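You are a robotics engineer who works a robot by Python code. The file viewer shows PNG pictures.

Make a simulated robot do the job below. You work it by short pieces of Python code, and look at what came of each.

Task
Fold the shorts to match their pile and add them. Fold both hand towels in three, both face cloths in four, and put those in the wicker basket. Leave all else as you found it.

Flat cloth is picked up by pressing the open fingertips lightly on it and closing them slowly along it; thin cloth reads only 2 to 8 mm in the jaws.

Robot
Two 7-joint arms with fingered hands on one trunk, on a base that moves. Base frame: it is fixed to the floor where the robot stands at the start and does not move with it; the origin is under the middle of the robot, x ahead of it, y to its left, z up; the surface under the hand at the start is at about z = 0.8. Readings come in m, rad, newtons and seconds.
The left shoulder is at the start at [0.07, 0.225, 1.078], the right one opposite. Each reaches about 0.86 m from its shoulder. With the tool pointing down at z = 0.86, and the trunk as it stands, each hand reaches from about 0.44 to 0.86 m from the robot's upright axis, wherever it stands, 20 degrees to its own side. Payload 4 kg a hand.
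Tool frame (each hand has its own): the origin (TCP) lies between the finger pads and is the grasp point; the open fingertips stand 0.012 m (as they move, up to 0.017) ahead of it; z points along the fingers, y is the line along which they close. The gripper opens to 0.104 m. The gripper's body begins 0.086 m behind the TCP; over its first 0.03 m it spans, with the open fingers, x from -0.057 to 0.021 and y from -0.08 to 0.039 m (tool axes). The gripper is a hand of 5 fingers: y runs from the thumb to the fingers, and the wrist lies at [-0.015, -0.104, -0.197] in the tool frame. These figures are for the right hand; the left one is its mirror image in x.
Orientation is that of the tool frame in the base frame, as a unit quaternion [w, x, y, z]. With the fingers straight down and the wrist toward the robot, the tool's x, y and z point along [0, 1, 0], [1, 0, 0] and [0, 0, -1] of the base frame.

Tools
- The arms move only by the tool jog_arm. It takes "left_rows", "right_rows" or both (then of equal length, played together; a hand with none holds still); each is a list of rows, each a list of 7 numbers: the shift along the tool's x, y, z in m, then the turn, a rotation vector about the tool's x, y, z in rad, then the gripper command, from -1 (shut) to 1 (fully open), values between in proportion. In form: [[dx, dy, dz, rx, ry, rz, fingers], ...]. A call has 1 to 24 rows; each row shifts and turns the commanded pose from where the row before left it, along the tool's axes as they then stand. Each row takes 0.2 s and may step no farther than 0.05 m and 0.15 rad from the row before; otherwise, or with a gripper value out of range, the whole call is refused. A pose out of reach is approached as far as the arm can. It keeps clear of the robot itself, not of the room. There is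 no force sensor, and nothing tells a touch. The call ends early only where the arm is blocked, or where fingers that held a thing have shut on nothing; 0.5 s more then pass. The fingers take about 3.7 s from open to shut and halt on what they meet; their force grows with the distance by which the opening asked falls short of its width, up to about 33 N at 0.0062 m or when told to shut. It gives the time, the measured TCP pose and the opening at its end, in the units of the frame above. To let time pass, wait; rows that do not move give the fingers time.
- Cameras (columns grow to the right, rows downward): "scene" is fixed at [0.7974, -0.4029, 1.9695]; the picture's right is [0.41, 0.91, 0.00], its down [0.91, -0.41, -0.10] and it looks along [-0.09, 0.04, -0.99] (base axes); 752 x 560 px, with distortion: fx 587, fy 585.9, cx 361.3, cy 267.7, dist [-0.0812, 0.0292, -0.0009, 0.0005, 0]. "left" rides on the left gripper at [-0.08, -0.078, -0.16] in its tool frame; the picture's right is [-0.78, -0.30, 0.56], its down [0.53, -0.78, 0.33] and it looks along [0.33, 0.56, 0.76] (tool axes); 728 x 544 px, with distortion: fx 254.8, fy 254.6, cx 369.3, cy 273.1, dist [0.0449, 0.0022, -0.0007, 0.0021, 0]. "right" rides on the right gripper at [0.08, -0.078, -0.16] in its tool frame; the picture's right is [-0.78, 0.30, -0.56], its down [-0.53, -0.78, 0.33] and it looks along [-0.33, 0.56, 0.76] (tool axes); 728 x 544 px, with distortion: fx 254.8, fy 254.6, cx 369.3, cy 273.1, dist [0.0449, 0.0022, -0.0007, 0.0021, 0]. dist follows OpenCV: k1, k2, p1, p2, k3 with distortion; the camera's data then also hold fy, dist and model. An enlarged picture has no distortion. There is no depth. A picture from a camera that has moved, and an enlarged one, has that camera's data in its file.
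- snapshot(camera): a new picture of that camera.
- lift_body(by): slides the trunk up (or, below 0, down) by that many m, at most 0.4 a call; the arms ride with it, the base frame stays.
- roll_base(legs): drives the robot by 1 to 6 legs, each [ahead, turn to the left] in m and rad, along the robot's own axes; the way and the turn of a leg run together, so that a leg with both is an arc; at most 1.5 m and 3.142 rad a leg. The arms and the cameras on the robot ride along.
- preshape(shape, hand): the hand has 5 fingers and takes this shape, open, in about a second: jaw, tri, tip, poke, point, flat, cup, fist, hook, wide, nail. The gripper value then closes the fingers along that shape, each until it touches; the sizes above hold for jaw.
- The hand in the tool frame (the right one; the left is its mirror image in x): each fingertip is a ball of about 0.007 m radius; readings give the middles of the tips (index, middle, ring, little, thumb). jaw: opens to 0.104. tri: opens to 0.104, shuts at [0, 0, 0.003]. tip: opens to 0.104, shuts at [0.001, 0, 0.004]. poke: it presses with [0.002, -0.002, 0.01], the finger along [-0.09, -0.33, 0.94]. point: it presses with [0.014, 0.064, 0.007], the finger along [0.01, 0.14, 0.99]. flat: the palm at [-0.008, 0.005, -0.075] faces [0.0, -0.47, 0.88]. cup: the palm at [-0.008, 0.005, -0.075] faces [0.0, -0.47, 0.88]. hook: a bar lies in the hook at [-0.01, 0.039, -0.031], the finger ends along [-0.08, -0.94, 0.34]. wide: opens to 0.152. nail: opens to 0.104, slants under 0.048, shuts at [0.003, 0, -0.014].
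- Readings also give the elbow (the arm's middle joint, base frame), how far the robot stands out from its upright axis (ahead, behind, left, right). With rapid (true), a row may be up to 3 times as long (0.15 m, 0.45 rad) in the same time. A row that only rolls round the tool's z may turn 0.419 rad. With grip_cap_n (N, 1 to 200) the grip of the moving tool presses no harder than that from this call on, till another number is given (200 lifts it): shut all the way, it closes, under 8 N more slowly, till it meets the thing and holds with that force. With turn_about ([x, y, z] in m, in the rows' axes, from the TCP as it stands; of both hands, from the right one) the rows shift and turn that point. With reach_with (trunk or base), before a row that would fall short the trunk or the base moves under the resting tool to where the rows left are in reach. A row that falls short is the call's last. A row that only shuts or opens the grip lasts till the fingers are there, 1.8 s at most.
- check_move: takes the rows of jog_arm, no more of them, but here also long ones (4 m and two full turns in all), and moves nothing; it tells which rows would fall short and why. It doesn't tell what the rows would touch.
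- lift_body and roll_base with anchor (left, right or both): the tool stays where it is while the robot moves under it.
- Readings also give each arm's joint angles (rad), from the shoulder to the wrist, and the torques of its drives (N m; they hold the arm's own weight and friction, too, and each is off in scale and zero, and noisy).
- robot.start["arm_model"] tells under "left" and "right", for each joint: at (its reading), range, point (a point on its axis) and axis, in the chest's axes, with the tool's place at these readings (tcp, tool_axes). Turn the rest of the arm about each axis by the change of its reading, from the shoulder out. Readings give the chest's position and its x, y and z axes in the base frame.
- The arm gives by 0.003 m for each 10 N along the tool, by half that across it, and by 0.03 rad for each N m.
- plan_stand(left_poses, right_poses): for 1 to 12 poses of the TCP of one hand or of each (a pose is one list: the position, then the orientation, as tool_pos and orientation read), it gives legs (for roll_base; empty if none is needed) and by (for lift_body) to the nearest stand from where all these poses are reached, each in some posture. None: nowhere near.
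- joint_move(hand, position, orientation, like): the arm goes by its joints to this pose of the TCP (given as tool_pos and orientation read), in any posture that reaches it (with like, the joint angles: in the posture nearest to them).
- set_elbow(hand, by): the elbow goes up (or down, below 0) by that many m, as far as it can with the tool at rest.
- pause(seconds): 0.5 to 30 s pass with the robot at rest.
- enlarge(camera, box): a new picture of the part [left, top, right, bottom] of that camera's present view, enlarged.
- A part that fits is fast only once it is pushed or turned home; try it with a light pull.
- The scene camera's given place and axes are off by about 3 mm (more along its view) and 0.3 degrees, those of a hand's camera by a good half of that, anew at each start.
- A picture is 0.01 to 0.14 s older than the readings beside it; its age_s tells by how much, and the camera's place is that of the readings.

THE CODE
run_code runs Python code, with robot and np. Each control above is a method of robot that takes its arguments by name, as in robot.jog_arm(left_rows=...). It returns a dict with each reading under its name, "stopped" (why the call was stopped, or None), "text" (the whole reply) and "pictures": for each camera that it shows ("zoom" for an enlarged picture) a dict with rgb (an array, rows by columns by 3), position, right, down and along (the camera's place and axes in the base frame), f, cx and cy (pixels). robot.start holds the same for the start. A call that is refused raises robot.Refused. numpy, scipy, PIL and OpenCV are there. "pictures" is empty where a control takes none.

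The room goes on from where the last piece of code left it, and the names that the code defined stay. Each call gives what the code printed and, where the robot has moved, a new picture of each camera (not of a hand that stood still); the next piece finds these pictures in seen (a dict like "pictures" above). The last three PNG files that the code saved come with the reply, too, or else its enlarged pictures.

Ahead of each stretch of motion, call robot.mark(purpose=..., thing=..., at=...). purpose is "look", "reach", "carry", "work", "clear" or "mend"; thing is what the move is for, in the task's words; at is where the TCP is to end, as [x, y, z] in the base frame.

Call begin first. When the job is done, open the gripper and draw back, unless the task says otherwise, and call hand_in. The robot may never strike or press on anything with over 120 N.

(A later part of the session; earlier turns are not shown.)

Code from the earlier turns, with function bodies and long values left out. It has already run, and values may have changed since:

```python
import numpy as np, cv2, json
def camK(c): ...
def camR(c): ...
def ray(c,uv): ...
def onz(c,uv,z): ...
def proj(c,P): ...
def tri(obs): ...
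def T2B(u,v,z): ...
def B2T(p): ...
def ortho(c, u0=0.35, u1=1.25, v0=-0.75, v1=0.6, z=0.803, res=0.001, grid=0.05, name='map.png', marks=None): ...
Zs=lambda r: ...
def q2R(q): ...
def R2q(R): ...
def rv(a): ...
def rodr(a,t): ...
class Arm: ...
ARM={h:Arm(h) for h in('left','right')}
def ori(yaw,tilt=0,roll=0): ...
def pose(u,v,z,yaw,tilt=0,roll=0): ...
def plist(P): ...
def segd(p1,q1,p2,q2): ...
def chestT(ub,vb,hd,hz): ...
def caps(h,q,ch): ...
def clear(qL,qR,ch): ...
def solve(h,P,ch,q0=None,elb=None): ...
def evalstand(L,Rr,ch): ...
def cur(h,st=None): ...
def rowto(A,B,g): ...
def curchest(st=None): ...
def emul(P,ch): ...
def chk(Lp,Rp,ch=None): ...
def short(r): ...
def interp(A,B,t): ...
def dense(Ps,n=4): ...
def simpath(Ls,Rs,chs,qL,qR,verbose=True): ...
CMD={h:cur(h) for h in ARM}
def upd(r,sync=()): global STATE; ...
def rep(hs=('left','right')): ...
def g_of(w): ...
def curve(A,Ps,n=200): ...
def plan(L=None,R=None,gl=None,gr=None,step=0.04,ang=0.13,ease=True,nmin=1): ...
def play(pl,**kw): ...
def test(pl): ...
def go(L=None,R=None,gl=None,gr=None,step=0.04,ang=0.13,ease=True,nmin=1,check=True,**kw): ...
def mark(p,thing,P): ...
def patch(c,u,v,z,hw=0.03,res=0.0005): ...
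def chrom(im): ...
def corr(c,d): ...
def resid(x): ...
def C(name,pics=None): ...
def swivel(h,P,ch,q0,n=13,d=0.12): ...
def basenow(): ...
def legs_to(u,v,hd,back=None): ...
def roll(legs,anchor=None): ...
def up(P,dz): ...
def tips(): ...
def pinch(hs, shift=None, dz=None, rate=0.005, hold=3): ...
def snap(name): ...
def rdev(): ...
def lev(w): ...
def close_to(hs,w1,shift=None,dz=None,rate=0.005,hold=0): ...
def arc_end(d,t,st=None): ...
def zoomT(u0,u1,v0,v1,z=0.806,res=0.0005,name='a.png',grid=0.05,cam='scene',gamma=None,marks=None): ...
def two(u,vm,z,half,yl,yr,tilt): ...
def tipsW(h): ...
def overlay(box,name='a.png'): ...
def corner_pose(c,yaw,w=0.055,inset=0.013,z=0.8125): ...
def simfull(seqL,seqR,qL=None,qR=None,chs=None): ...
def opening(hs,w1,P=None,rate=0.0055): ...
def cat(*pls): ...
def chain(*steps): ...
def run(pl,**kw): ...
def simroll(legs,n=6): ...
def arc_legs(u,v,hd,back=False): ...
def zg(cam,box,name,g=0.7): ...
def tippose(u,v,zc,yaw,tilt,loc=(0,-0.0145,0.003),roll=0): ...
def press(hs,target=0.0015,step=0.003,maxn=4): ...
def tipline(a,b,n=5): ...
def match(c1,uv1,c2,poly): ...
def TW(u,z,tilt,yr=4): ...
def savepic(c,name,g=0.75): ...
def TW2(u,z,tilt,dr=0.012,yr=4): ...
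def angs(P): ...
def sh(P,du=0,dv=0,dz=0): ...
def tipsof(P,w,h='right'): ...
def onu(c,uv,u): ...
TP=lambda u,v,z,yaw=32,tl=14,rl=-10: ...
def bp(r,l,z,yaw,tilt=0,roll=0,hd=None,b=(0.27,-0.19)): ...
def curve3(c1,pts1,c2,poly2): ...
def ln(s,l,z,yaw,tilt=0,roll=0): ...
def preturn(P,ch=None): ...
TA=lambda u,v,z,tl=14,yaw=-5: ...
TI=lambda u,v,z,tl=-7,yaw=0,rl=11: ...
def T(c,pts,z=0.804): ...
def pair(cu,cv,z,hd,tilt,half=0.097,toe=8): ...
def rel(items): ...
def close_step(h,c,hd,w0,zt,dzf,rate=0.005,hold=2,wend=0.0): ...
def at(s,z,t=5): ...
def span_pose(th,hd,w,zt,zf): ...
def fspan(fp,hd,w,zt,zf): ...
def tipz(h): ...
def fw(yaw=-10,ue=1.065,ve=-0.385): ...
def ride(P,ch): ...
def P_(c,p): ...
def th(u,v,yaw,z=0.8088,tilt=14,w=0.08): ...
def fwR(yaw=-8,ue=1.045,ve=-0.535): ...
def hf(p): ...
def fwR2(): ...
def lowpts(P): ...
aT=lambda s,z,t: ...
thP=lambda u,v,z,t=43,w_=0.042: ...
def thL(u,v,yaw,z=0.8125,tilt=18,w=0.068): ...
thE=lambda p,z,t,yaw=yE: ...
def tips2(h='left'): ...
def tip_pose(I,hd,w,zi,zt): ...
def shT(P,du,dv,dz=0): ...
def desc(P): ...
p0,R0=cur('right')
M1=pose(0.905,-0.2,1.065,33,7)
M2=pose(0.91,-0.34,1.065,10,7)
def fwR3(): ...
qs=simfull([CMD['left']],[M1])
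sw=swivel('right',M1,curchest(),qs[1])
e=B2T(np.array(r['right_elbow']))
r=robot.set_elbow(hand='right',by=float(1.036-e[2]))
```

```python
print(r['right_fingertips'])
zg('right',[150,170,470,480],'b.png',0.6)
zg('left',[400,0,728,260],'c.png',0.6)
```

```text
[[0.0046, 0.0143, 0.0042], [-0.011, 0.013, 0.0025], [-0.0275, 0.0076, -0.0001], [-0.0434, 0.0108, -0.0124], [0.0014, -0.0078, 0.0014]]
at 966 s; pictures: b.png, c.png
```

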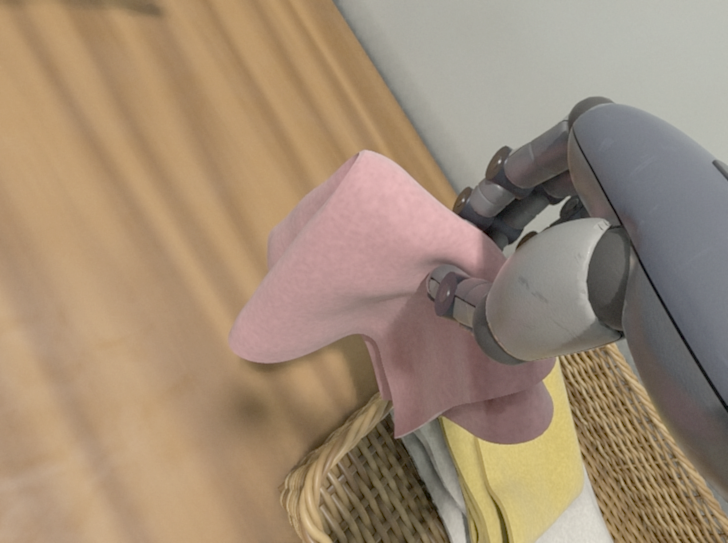

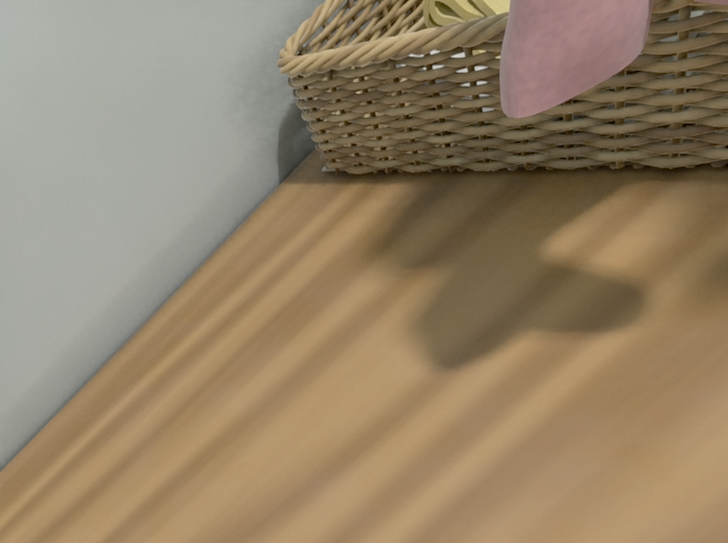

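```python
seq=fwR3()
r=go(R=[M2,seq[0],seq[1]],gr=-1,step=0.025,ang=0.09); print(r['stopped'],r['right_grip_width'])
print(np.round(B2T(np.array(r['right_elbow'])),3),r['right_joint angles'])
zg('right',[130,150,520,520],'b.png',0.6)
zoomT(0.8,1.2,-0.69,-0.24,0.845,0.0005,'a.png')
```

```text
None 0.0113
[ 0.553 -0.576  1.027] [0.752, 0.545, -0.278, 1.684, 0.421, -1.616, 0.436]
at 974 s; pictures: scene, right, b.png, a.png
```

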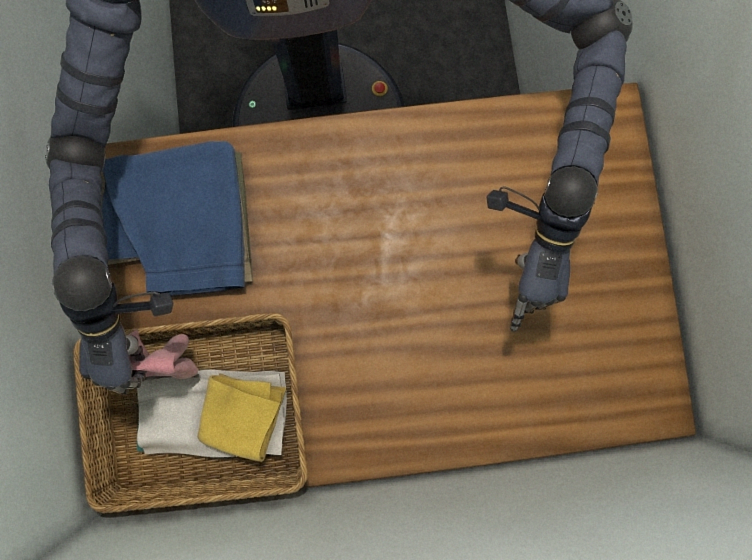

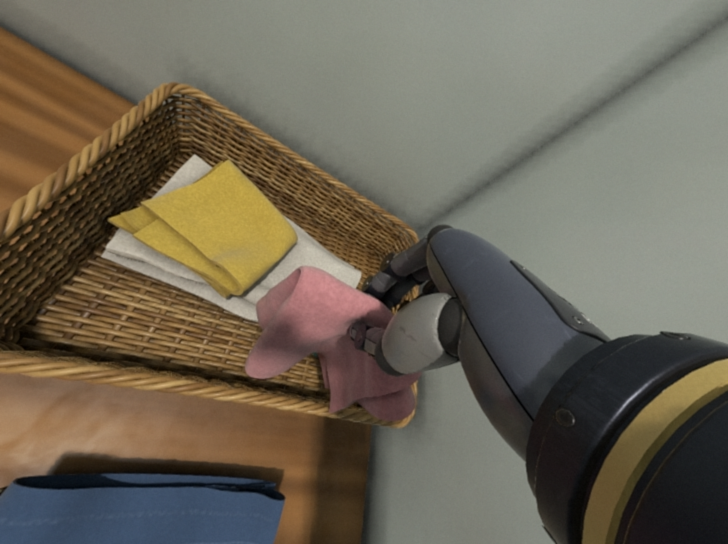

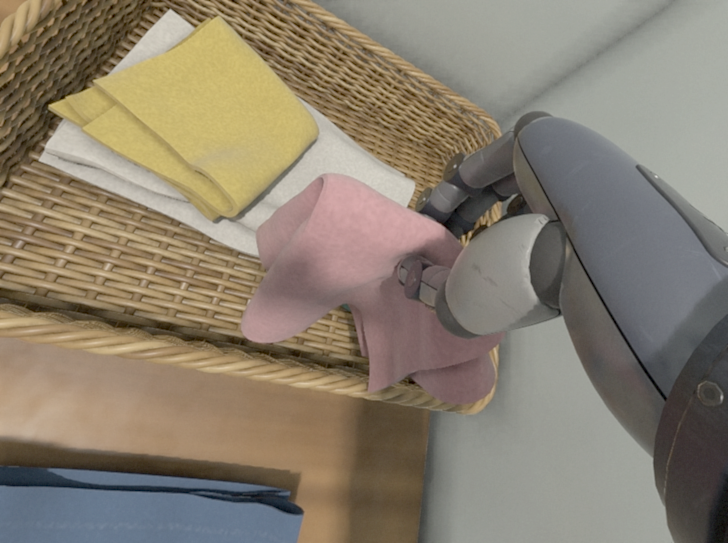

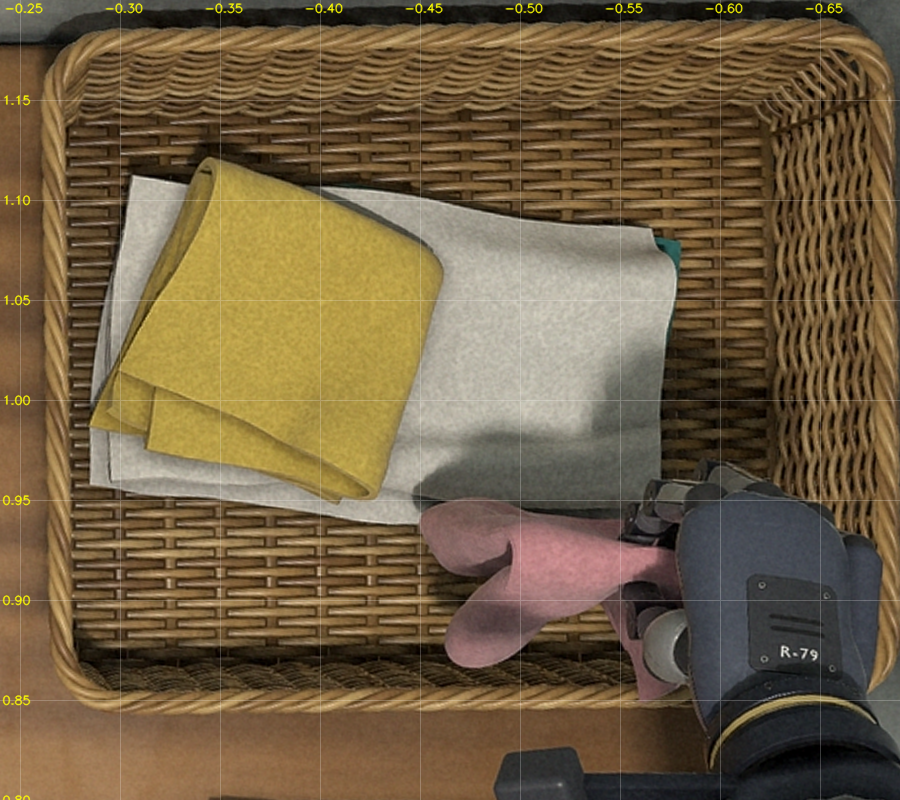

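```python
seq=fwR3()[2:]
simfull([CMD['left']]*len(seq),seq)
mark('carry','pink face cloth',seq[-1])
r=go(R=seq[:4],gr=-1,step=0.014,ang=0.06); print(r['stopped'],r['right_grip_width'])
print(np.round(B2T(np.array(r['right_elbow'])),3))
zg('right',[130,150,520,540],'b.png',0.6)
zoomT(0.8,1.2,-0.69,-0.24,0.845,0.0005,'a.png')
```

```text
0 err 0.0 arm/wall/body [0.34 0.07 0.28] eL [0.45 0.31 1.08] eR [ 0.55 -0.58  1.03] [ 0.6  1.  -0.5  1.8  0.9 -1.   0.2] [ 0.7  0.6 -0.3  1.7  0.4 -1.6  0.4]
1 err 0.0 arm/wall/body [0.34 0.07 0.27] eL [0.45 0.31 1.08] eR [ 0.56 -0.57  1.03] [ 0.6  1.  -0.5  1.8  0.9 -1.   0.2] [ 0.8  0.5 -0.3  1.5  0.4 -1.5  0.4]
2 err 0.0 arm/wall/body [0.34 0.08 0.27] eL [0.45 0.31 1.08] eR [ 0.57 -0.56  1.03] [ 0.6  1.  -0.5  1.8  0.9 -1.   0.2] [ 0.8  0.5 -0.3  1.4  0.4 -1.4  0.4]
3 err 0.0 arm/wall/body [0.34 0.09 0.27] eL [0.45 0.31 1.08] eR [ 0.58 -0.54  1.04] [ 0.6  1.  -0.5  1.8  0.9 -1.   0.2] [ 0.9  0.5 -0.3  1.2  0.4 -1.3  0.3]
4 err 0.0 arm/wall/body [0.34 0.1  0.28] eL [0.45 0.31 1.08] eR [ 0.6  -0.53  1.05] [ 0.6  1.  -0.5  1.8  0.9 -1.   0.2] [ 0.9  0.4 -0.4  1.   0.3 -1.1  0.3]
5 err 0.0 arm/wall/body [0.34 0.11 0.27] eL [0.45 0.31 1.08] eR [ 0.6  -0.52  1.05] [ 0.6  1.  -0.5  1.8  0.9 -1.   0.2] [ 0.9  0.4 -0.4  0.9  0.3 -0.9  0.3]
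6 err 0.0 arm/wall/body [0.34 0.11 0.27] eL [0.45 0.31 1.08] eR [ 0.61 -0.51  1.05] [ 0.6  1.  -0.5  1.8  0.9 -1.   0.2] [ 0.9  0.4 -0.4  0.8  0.3 -0.8  0.3]
None 0.0113
[ 0.6   -0.528  1.052]
at 979 s; pictures: scene, right, b.png, a.png
```

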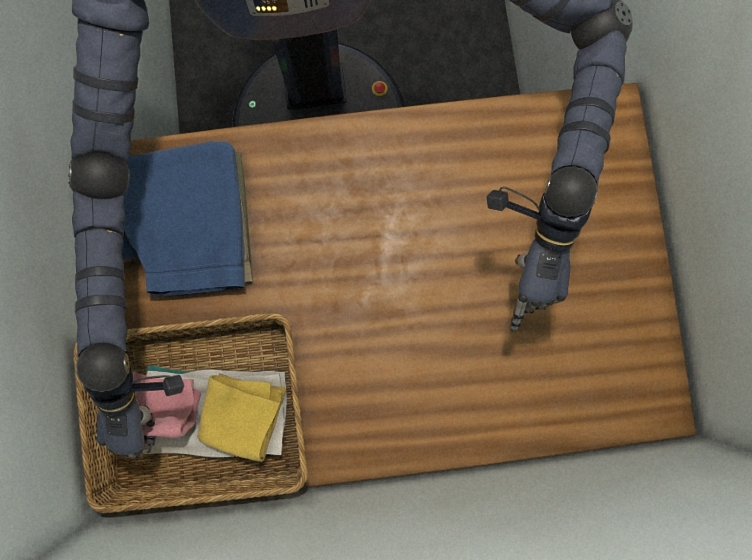

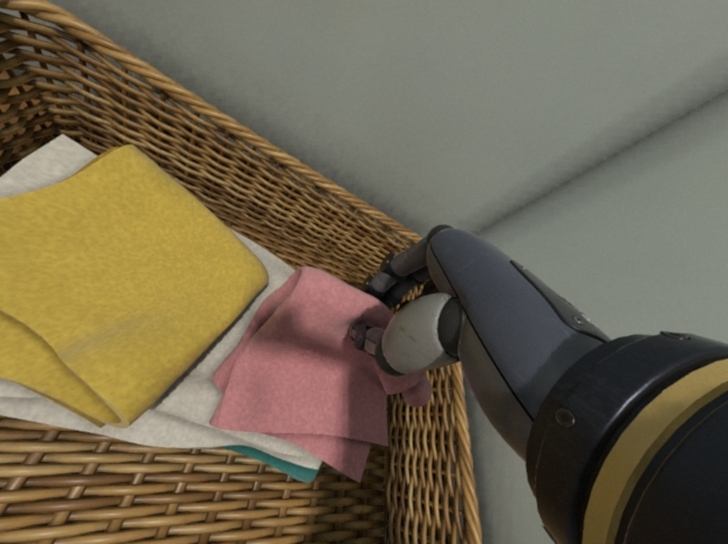

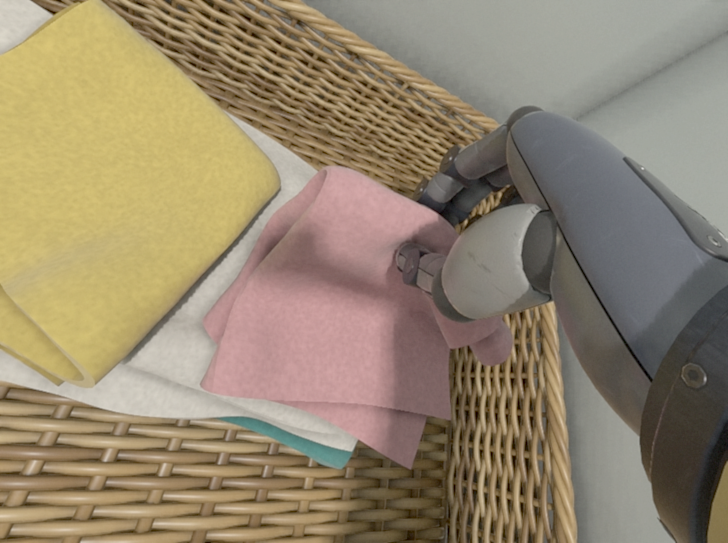

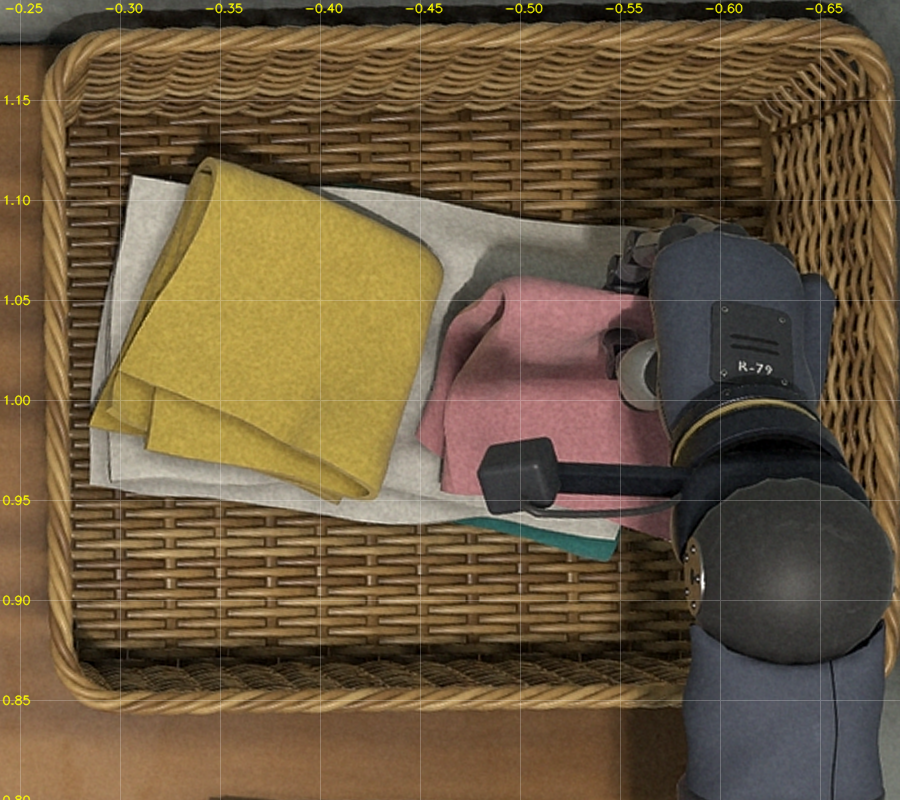

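```python
seq=[pose(1.048,-0.525,0.898,-10,9),pose(1.058,-0.526,0.881,-10,11)]
r=go(R=seq,gr=-1,step=0.012,ang=0.06); print(r['stopped'],r['right_grip_width'],tipz('right'))
zg('right',[130,150,520,540],'b.png',0.6)
zoomT(0.8,1.2,-0.69,-0.24,0.845,0.0005,'a.png')
```

```text
None 0.0115 [[1.0751, -0.522, 0.882], [1.0714, -0.5388, 0.882], [1.0624, -0.554, 0.8851], [1.0525, -0.5241, 0.8807]]
at 984 s; pictures: scene, right, b.png, a.png
```

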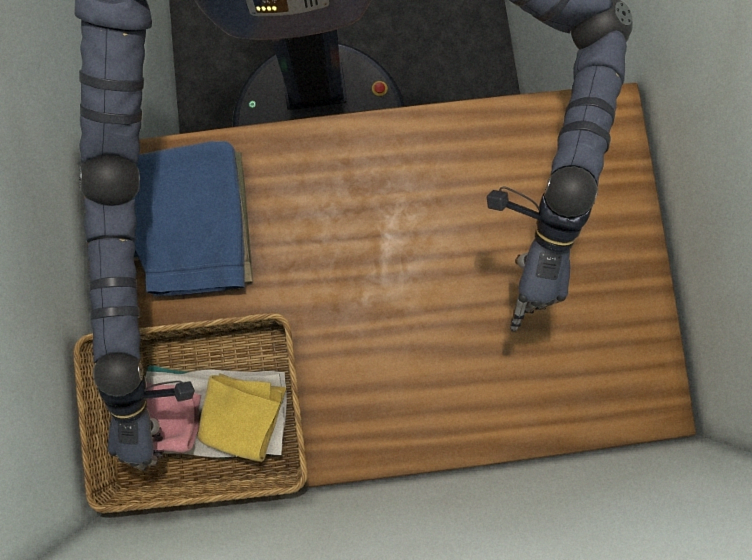

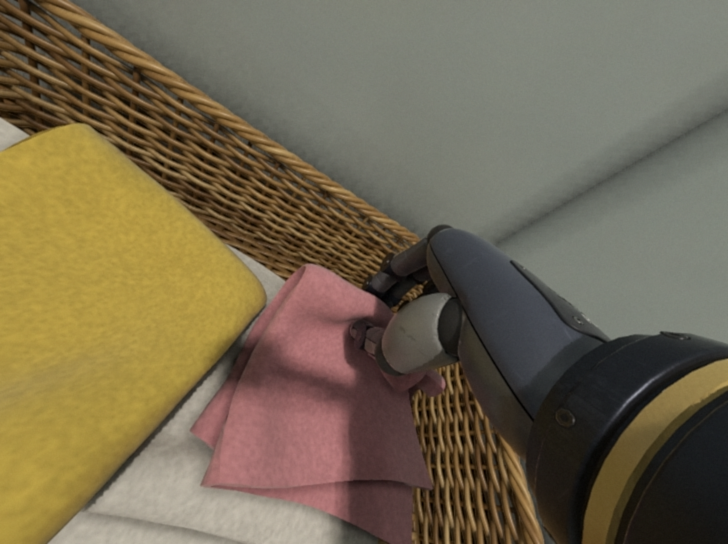

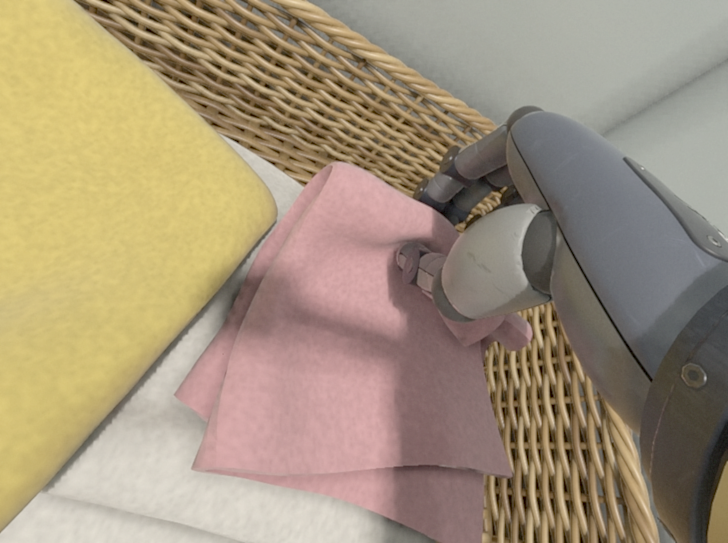

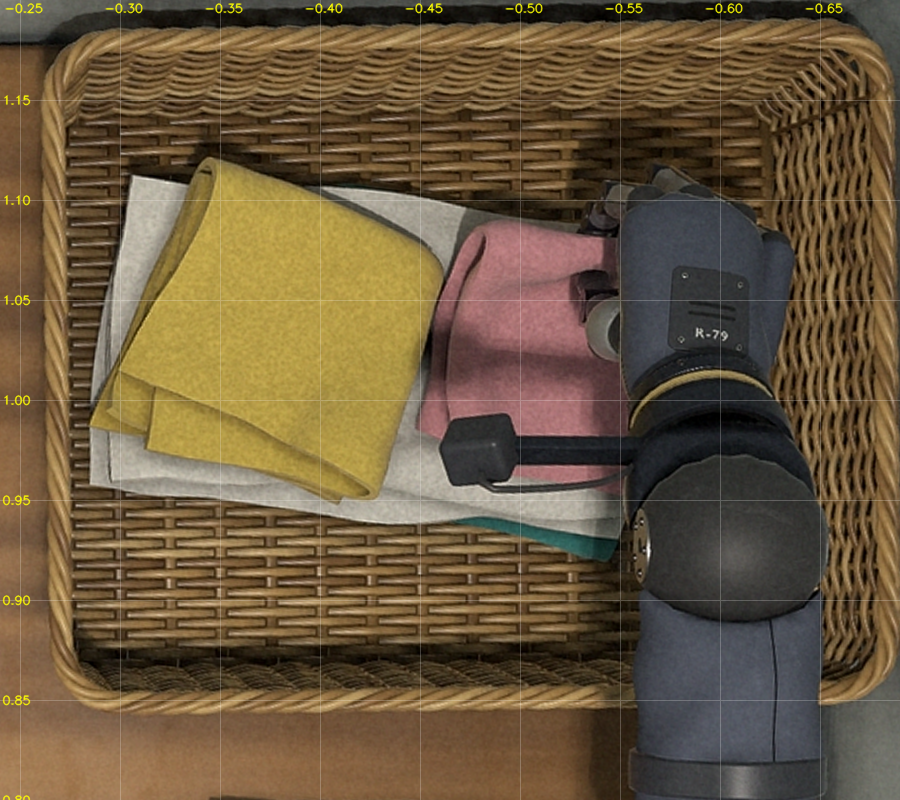

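```python
A=CMD['right']
Pr=pose(1.075,-0.529,0.881,-10,12)
mark('clear','pink face cloth',Pr)
n=8
rows=[(interp(A,Pr,min(1,(i+1)/n)),g_of(min(0.052,0.014+0.0055*(i+1)))) for i in range(n+2)]
r=play({'right':rows}); print(r['stopped'],r['right_grip_width'],tipz('right'))
zg('right',[130,150,520,540],'b.png',0.6)
zoomT(0.8,1.2,-0.69,-0.24,0.845,0.0005,'a.png')
```

```text
None 0.0499 [[1.1101, -0.5281, 0.8865], [1.1071, -0.5451, 0.887], [1.1043, -0.5616, 0.8901], [1.0444, -0.523, 0.874]]
at 988 s; pictures: scene, right, b.png, a.png
```

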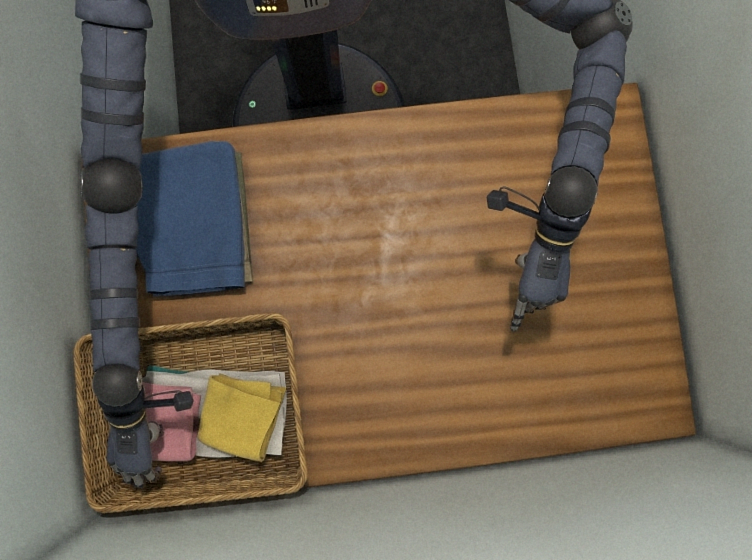

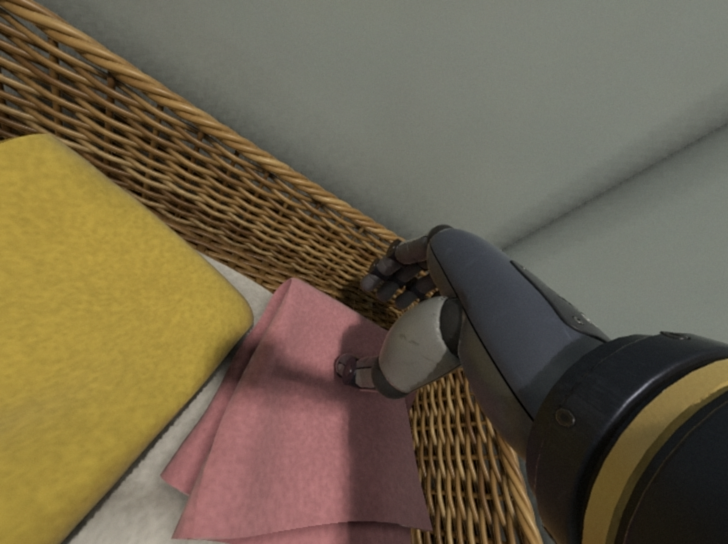

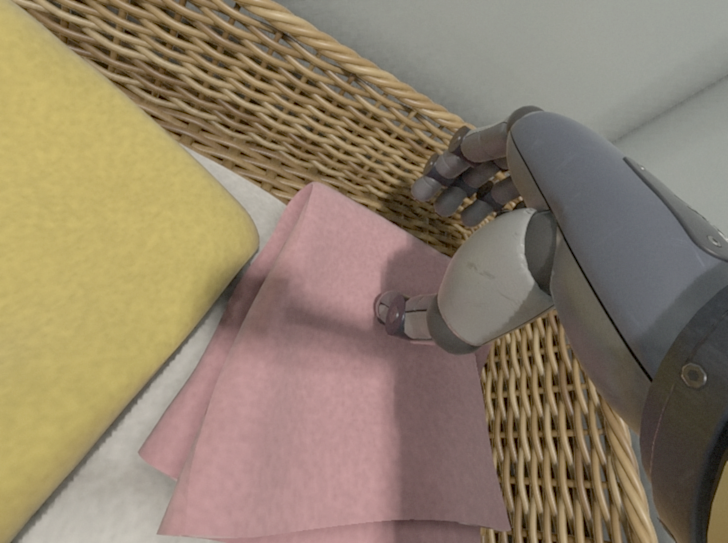

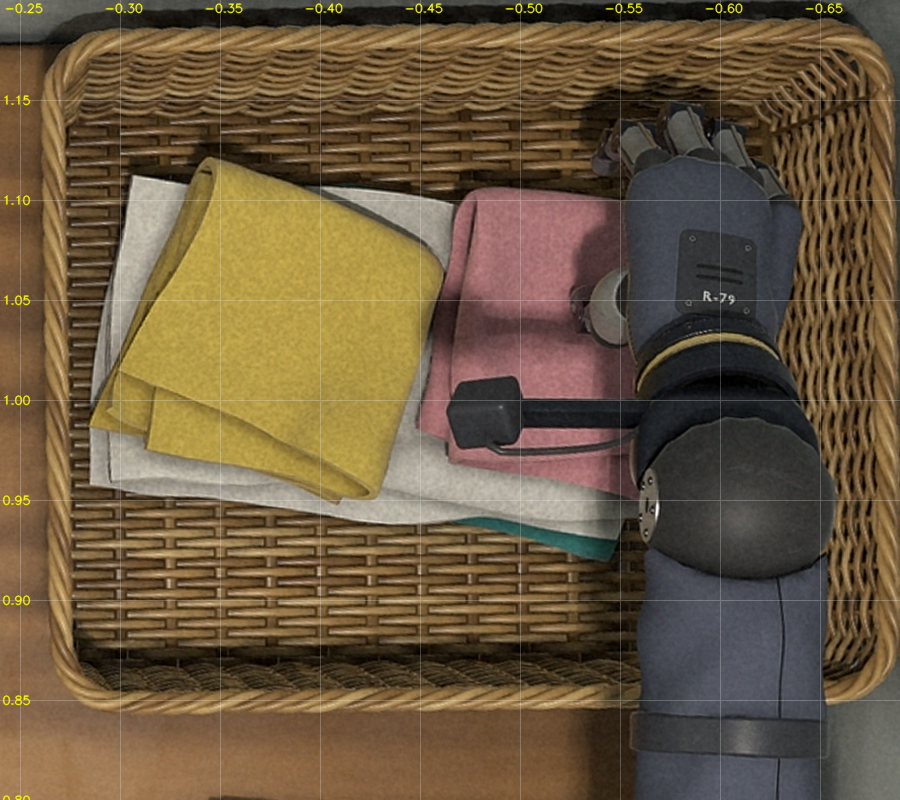

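```python
A=CMD['right']
seq=[up(A,0.035),pose(1.045,-0.505,0.98,-8,12),pose(0.96,-0.40,1.04,3,12),pose(0.85,-0.20,1.06,20,14)]
simfull([CMD['left']]*len(seq),seq)
pl=plan(R=seq,gr=1.0)
print(test(pl), [round(x[1],2) for x in pl['right']])
```

```text
0 err 0.0 arm/wall/body [0.34 0.11 0.28] eL [0.45 0.31 1.08] eR [ 0.62 -0.5   1.07] [ 0.6  1.  -0.5  1.8  0.9 -1.   0.2] [ 1.   0.3 -0.4  0.6  0.3 -0.7  0.2]
1 err 0.0 arm/wall/body [0.34 0.11 0.28] eL [0.45 0.31 1.08] eR [ 0.62 -0.51  1.07] [ 0.6  1.  -0.5  1.8  0.9 -1.   0.2] [ 1.   0.3 -0.4  0.7  0.3 -0.8  0.2]
2 err 0.0 arm/wall/body [0.34 0.11 0.28] eL [0.45 0.31 1.08] eR [ 0.61 -0.53  1.06] [ 0.6  1.  -0.5  1.8  0.9 -1.   0.2] [ 1.   0.4 -0.3  1.1  0.3 -1.1  0.3]
3 err 0.0 arm/wall/body [0.34 0.11 0.27] eL [0.45 0.31 1.08] eR [ 0.59 -0.53  1.03] [ 0.6  1.  -0.5  1.8  0.9 -1.   0.2] [ 0.8  0.4 -0.4  1.6  0.4 -1.4  0.3]
4 err 0.0 arm/wall/body [0.22 0.13 0.22] eL [0.45 0.31 1.08] eR [ 0.59 -0.45  1.01] [ 0.6  1.  -0.5  1.8  0.9 -1.   0.2] [ 0.8  0.2 -0.6  1.9  0.3 -1.6  0.5]
[] [1.0, 1.0, 1.0, 1.0, 1.0, 1.0, 1.0, 1.0, 1.0, 1.0, 1.0, 1.0, 1.0, 1.0]
at 990 s; pictures: scene
```

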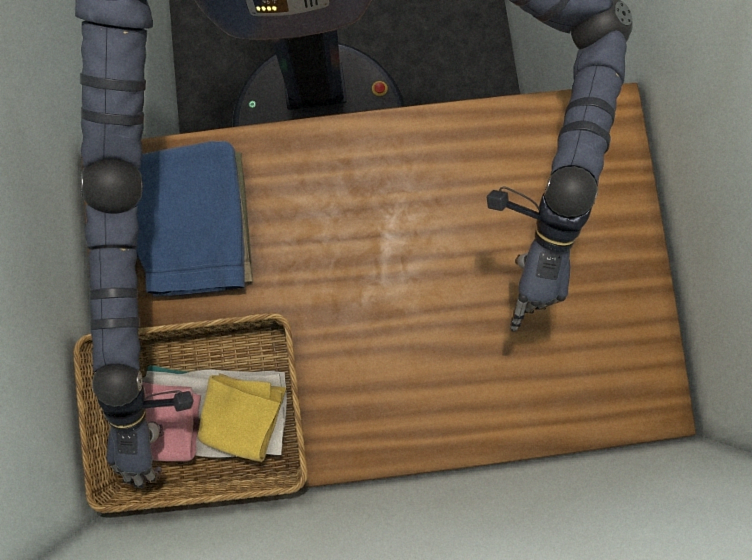

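```python
mark('clear','pink face cloth',seq[-1])
rows=[(P,(g_of(0.052) if i<2 else 1.0)) for i,(P,g) in enumerate(pl['right'])]
r=play({'right':rows}); print(r['stopped'],r['right_grip_width'],np.round(B2T(np.array(r['right_elbow'])),3))
zoomT(0.8,1.2,-0.69,-0.24,0.85,0.0005,'a.png')
zoomT(0.42,0.86,-0.70,-0.26,0.85,0.0005,'b.png',gamma=0.7)
```

```text
None 0.0936 [ 0.598 -0.467  1.022]
at 996 s; pictures: scene, right, a.png, b.png
```

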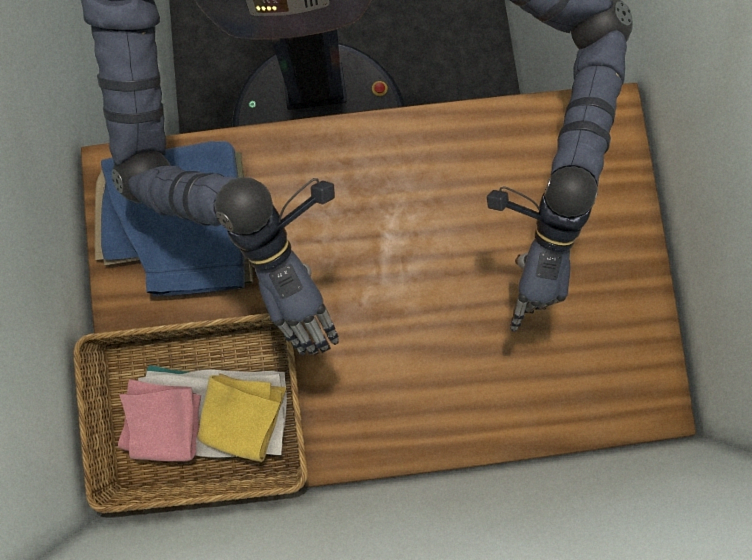

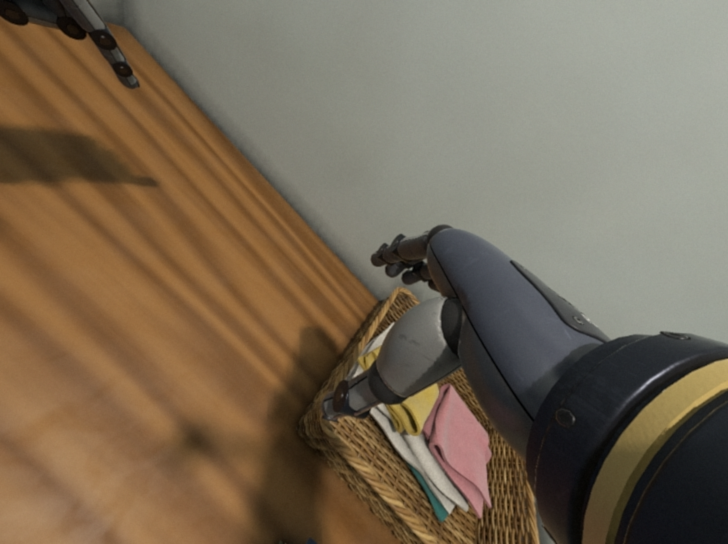

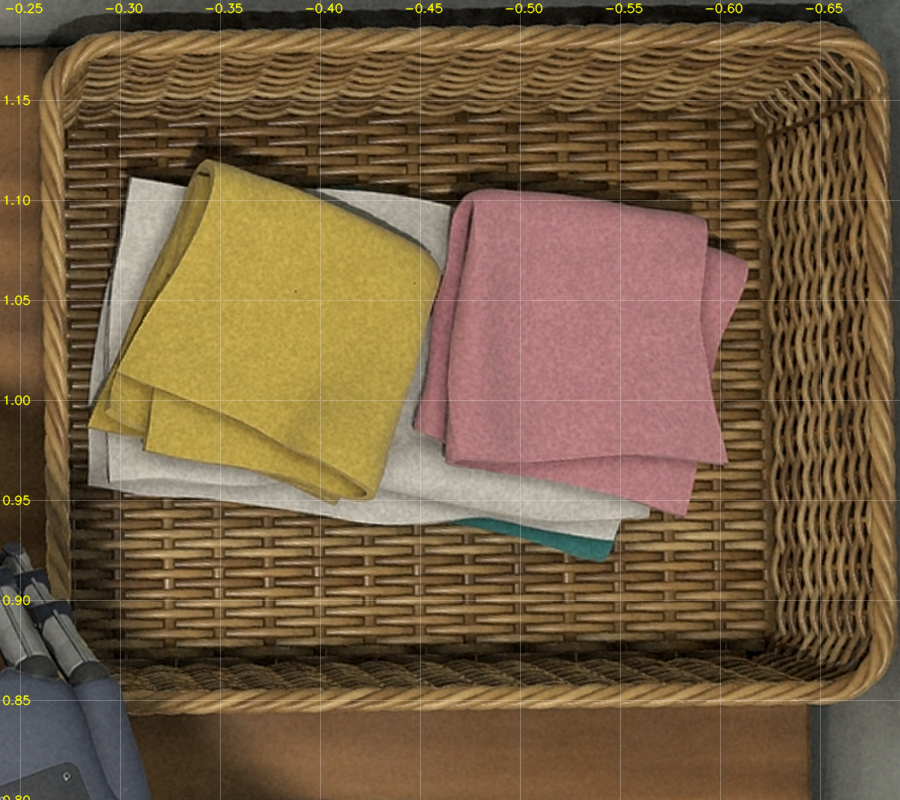

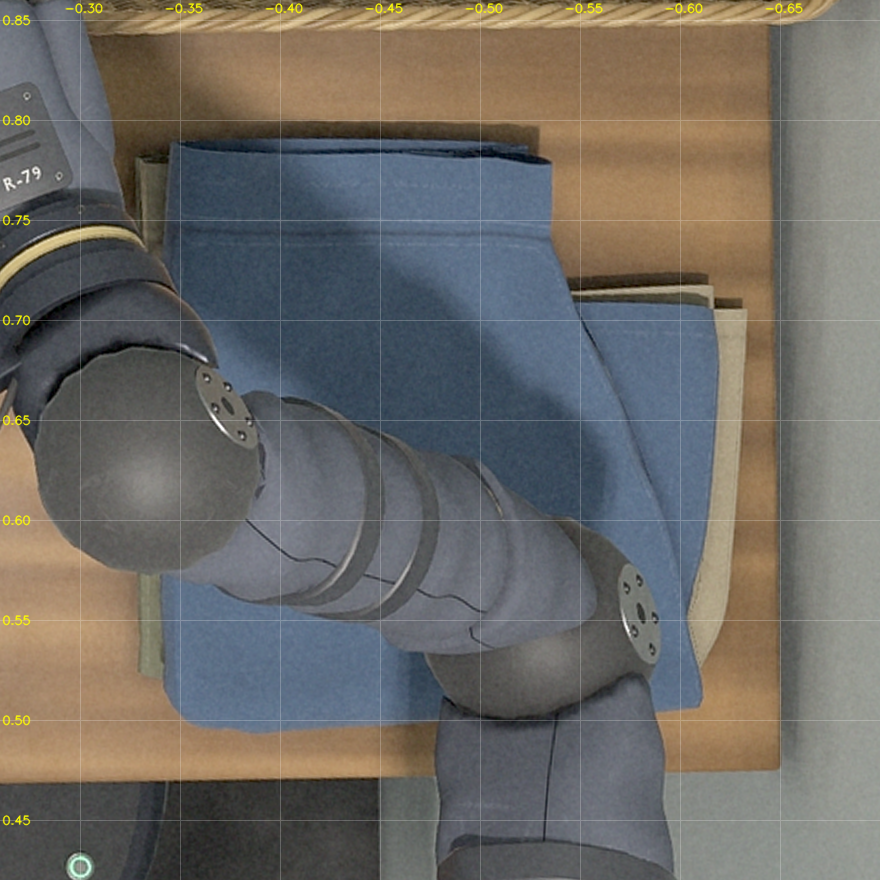

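```python
import cv2
from PIL import Image
zoomT(0.9,1.15,-0.65,-0.26,0.858,0.0004,'a.png',grid=10)
im=np.array(Image.open('a.png').convert('RGB')).astype(float)
R_,G_,B_=im[...,0],im[...,1],im[...,2]
masks={'pink':(R_>G_*1.25)&(B_>G_*0.92)&(R_>70),'yellow':(G_>B_*1.9)&(G_>R_*0.78)&(G_>85)}
for k,m in masks.items():
    m=cv2.morphologyEx(m.astype(np.uint8),cv2.MORPH_OPEN,np.ones((5,5),np.uint8))
    m=cv2.morphologyEx(m,cv2.MORPH_CLOSE,np.ones((9,9),np.uint8))
    cs,_=cv2.findContours(m,cv2.RETR_EXTERNAL,cv2.CHAIN_APPROX_NONE); c=max(cs,key=cv2.contourArea)
    a=cv2.contourArea(c)*0.0004**2; rc=cv2.minAreaRect(c)
    print(k,'area',round(a,5),'frac',round(a/0.268**2,3),'rect',np.round(np.array(rc[1])*0.0004,3),'fill',round(a/(rc[1][0]*rc[1][1]*0.0004**2),2))
zg('right',[350,360,530,540],'b.png',0.6)
```

```text
pink area 0.01981 frac 0.276 rect [0.156 0.148] fill 0.86
yellow area 0.01775 frac 0.247 rect [0.143 0.144] fill 0.86
at 999 s; pictures: a.png, b.png
```

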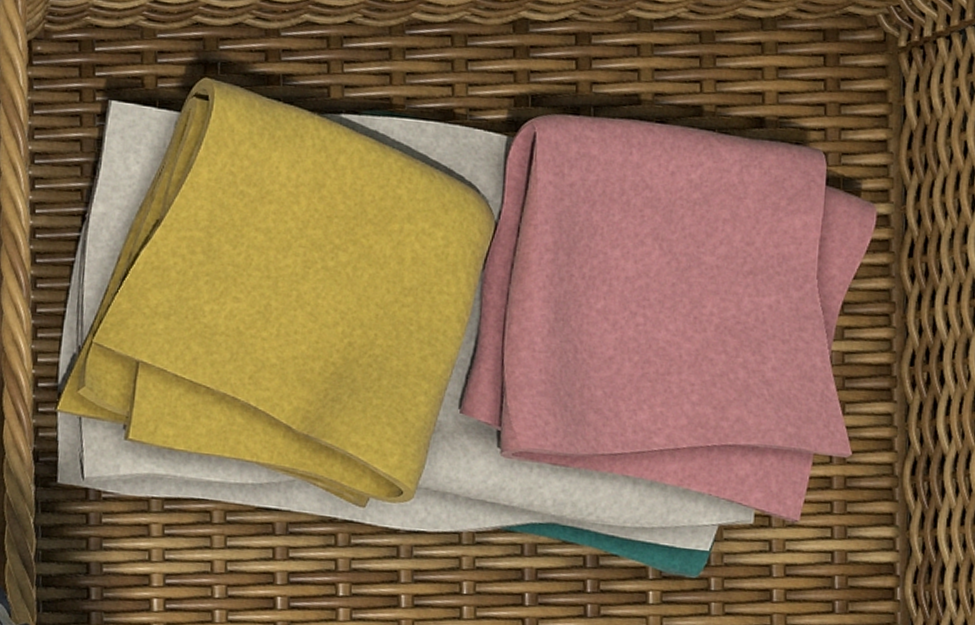

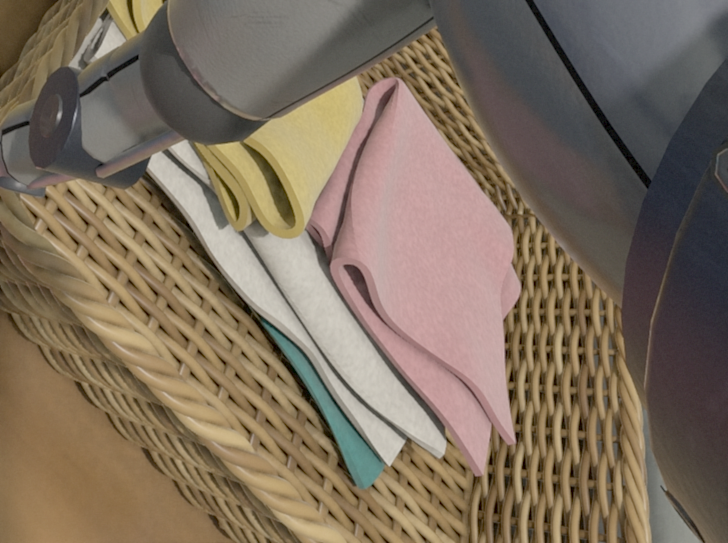

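```python
mark('clear','pink face cloth',CMD['left'])
r=robot.preshape(shape='jaw',hand='left'); print(r['stopped'],r['left_grip_width'],r['right_grip_width'])
s0=robot.start['pictures']['scene']['rgb']
s1=robot.snapshot(camera='scene')['pictures']['scene']['rgb']
Image.fromarray(np.hstack([s0,s1]).astype(np.uint8)).save('cmp.png')
# basket rim shift between the start and now
g0=cv2.cvtColor(s0.astype(np.uint8),cv2.COLOR_RGB2GRAY).astype(np.float32); g1=cv2.cvtColor(s1.astype(np.uint8),cv2.COLOR_RGB2GRAY).astype(np.float32)
for (x0,y0,x1,y1) in [(72,335,118,420),(84,470,170,518),(250,470,312,505)]:
    t=g0[y0:y1,x0:x1]; res=cv2.matchTemplate(g1[y0-15:y1+15,x0-15:x1+15],t,cv2.TM_CCOEFF_NORMED)
    _,mx,_,loc=cv2.minMaxLoc(res); print('shift px',loc[0]-15,loc[1]-15,round(mx,2))
```

```text
None 0.0938 0.0936
shift px 0 0 0.99
shift px 0 0 0.99
shift px 0 0 0.99
at 1000 s; pictures: scene, left, cmp.png
```

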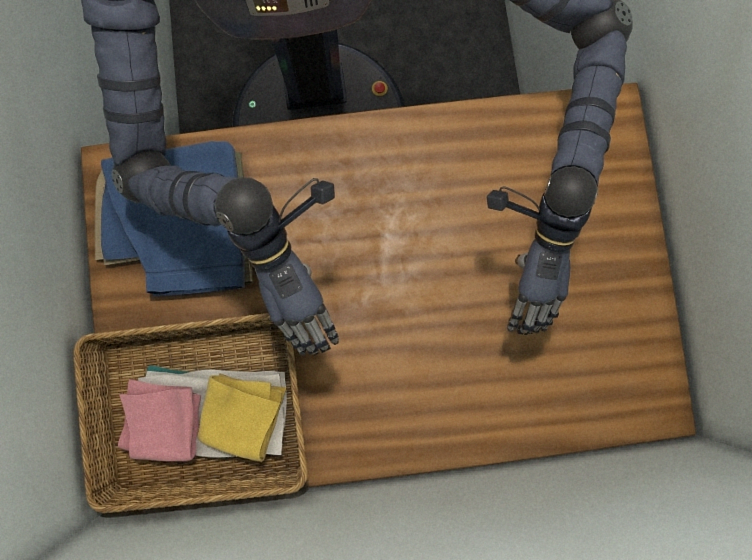

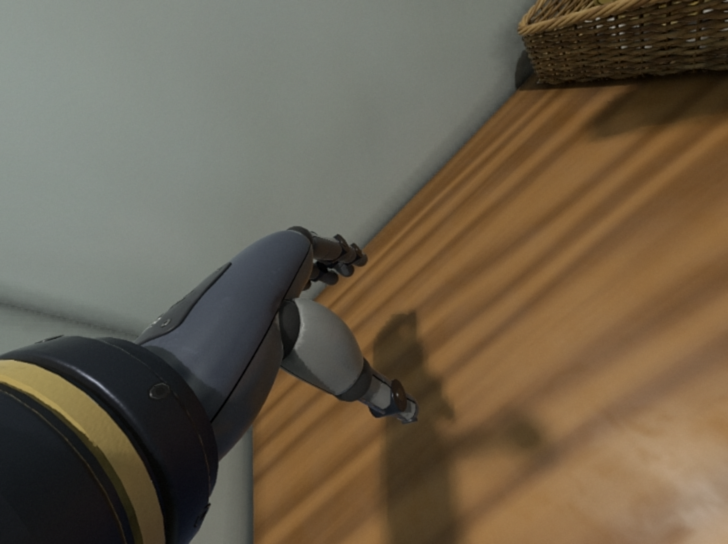

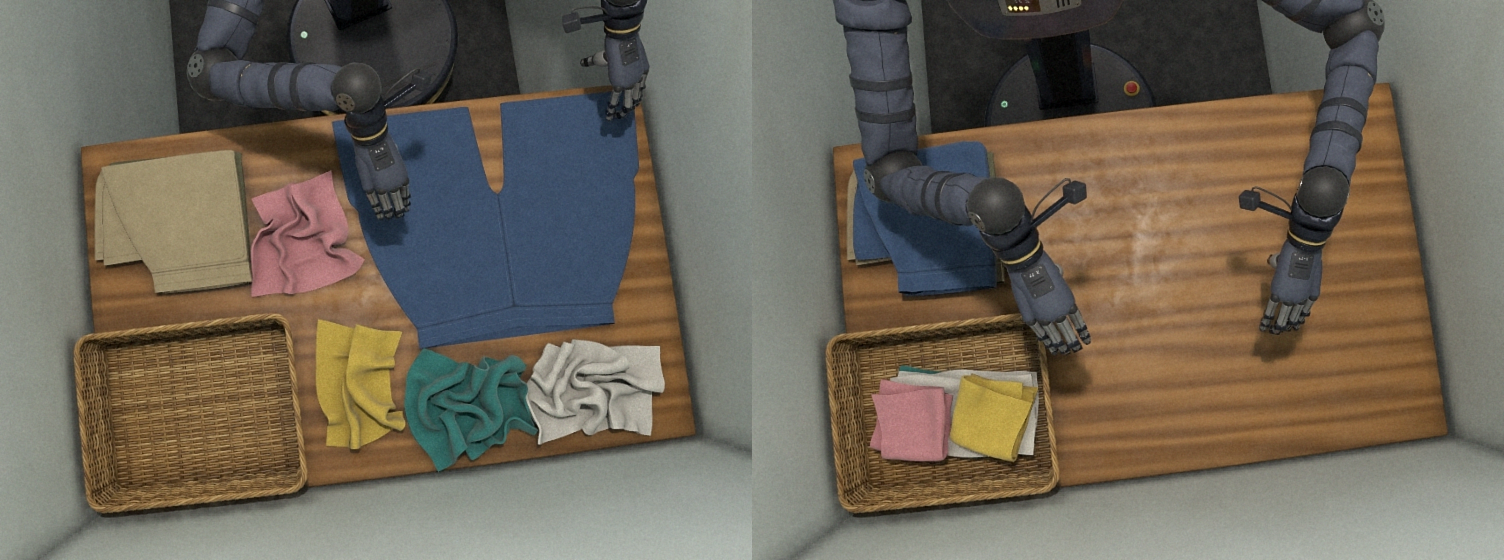

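Request:
hand_in()

```text
Handed in.
```

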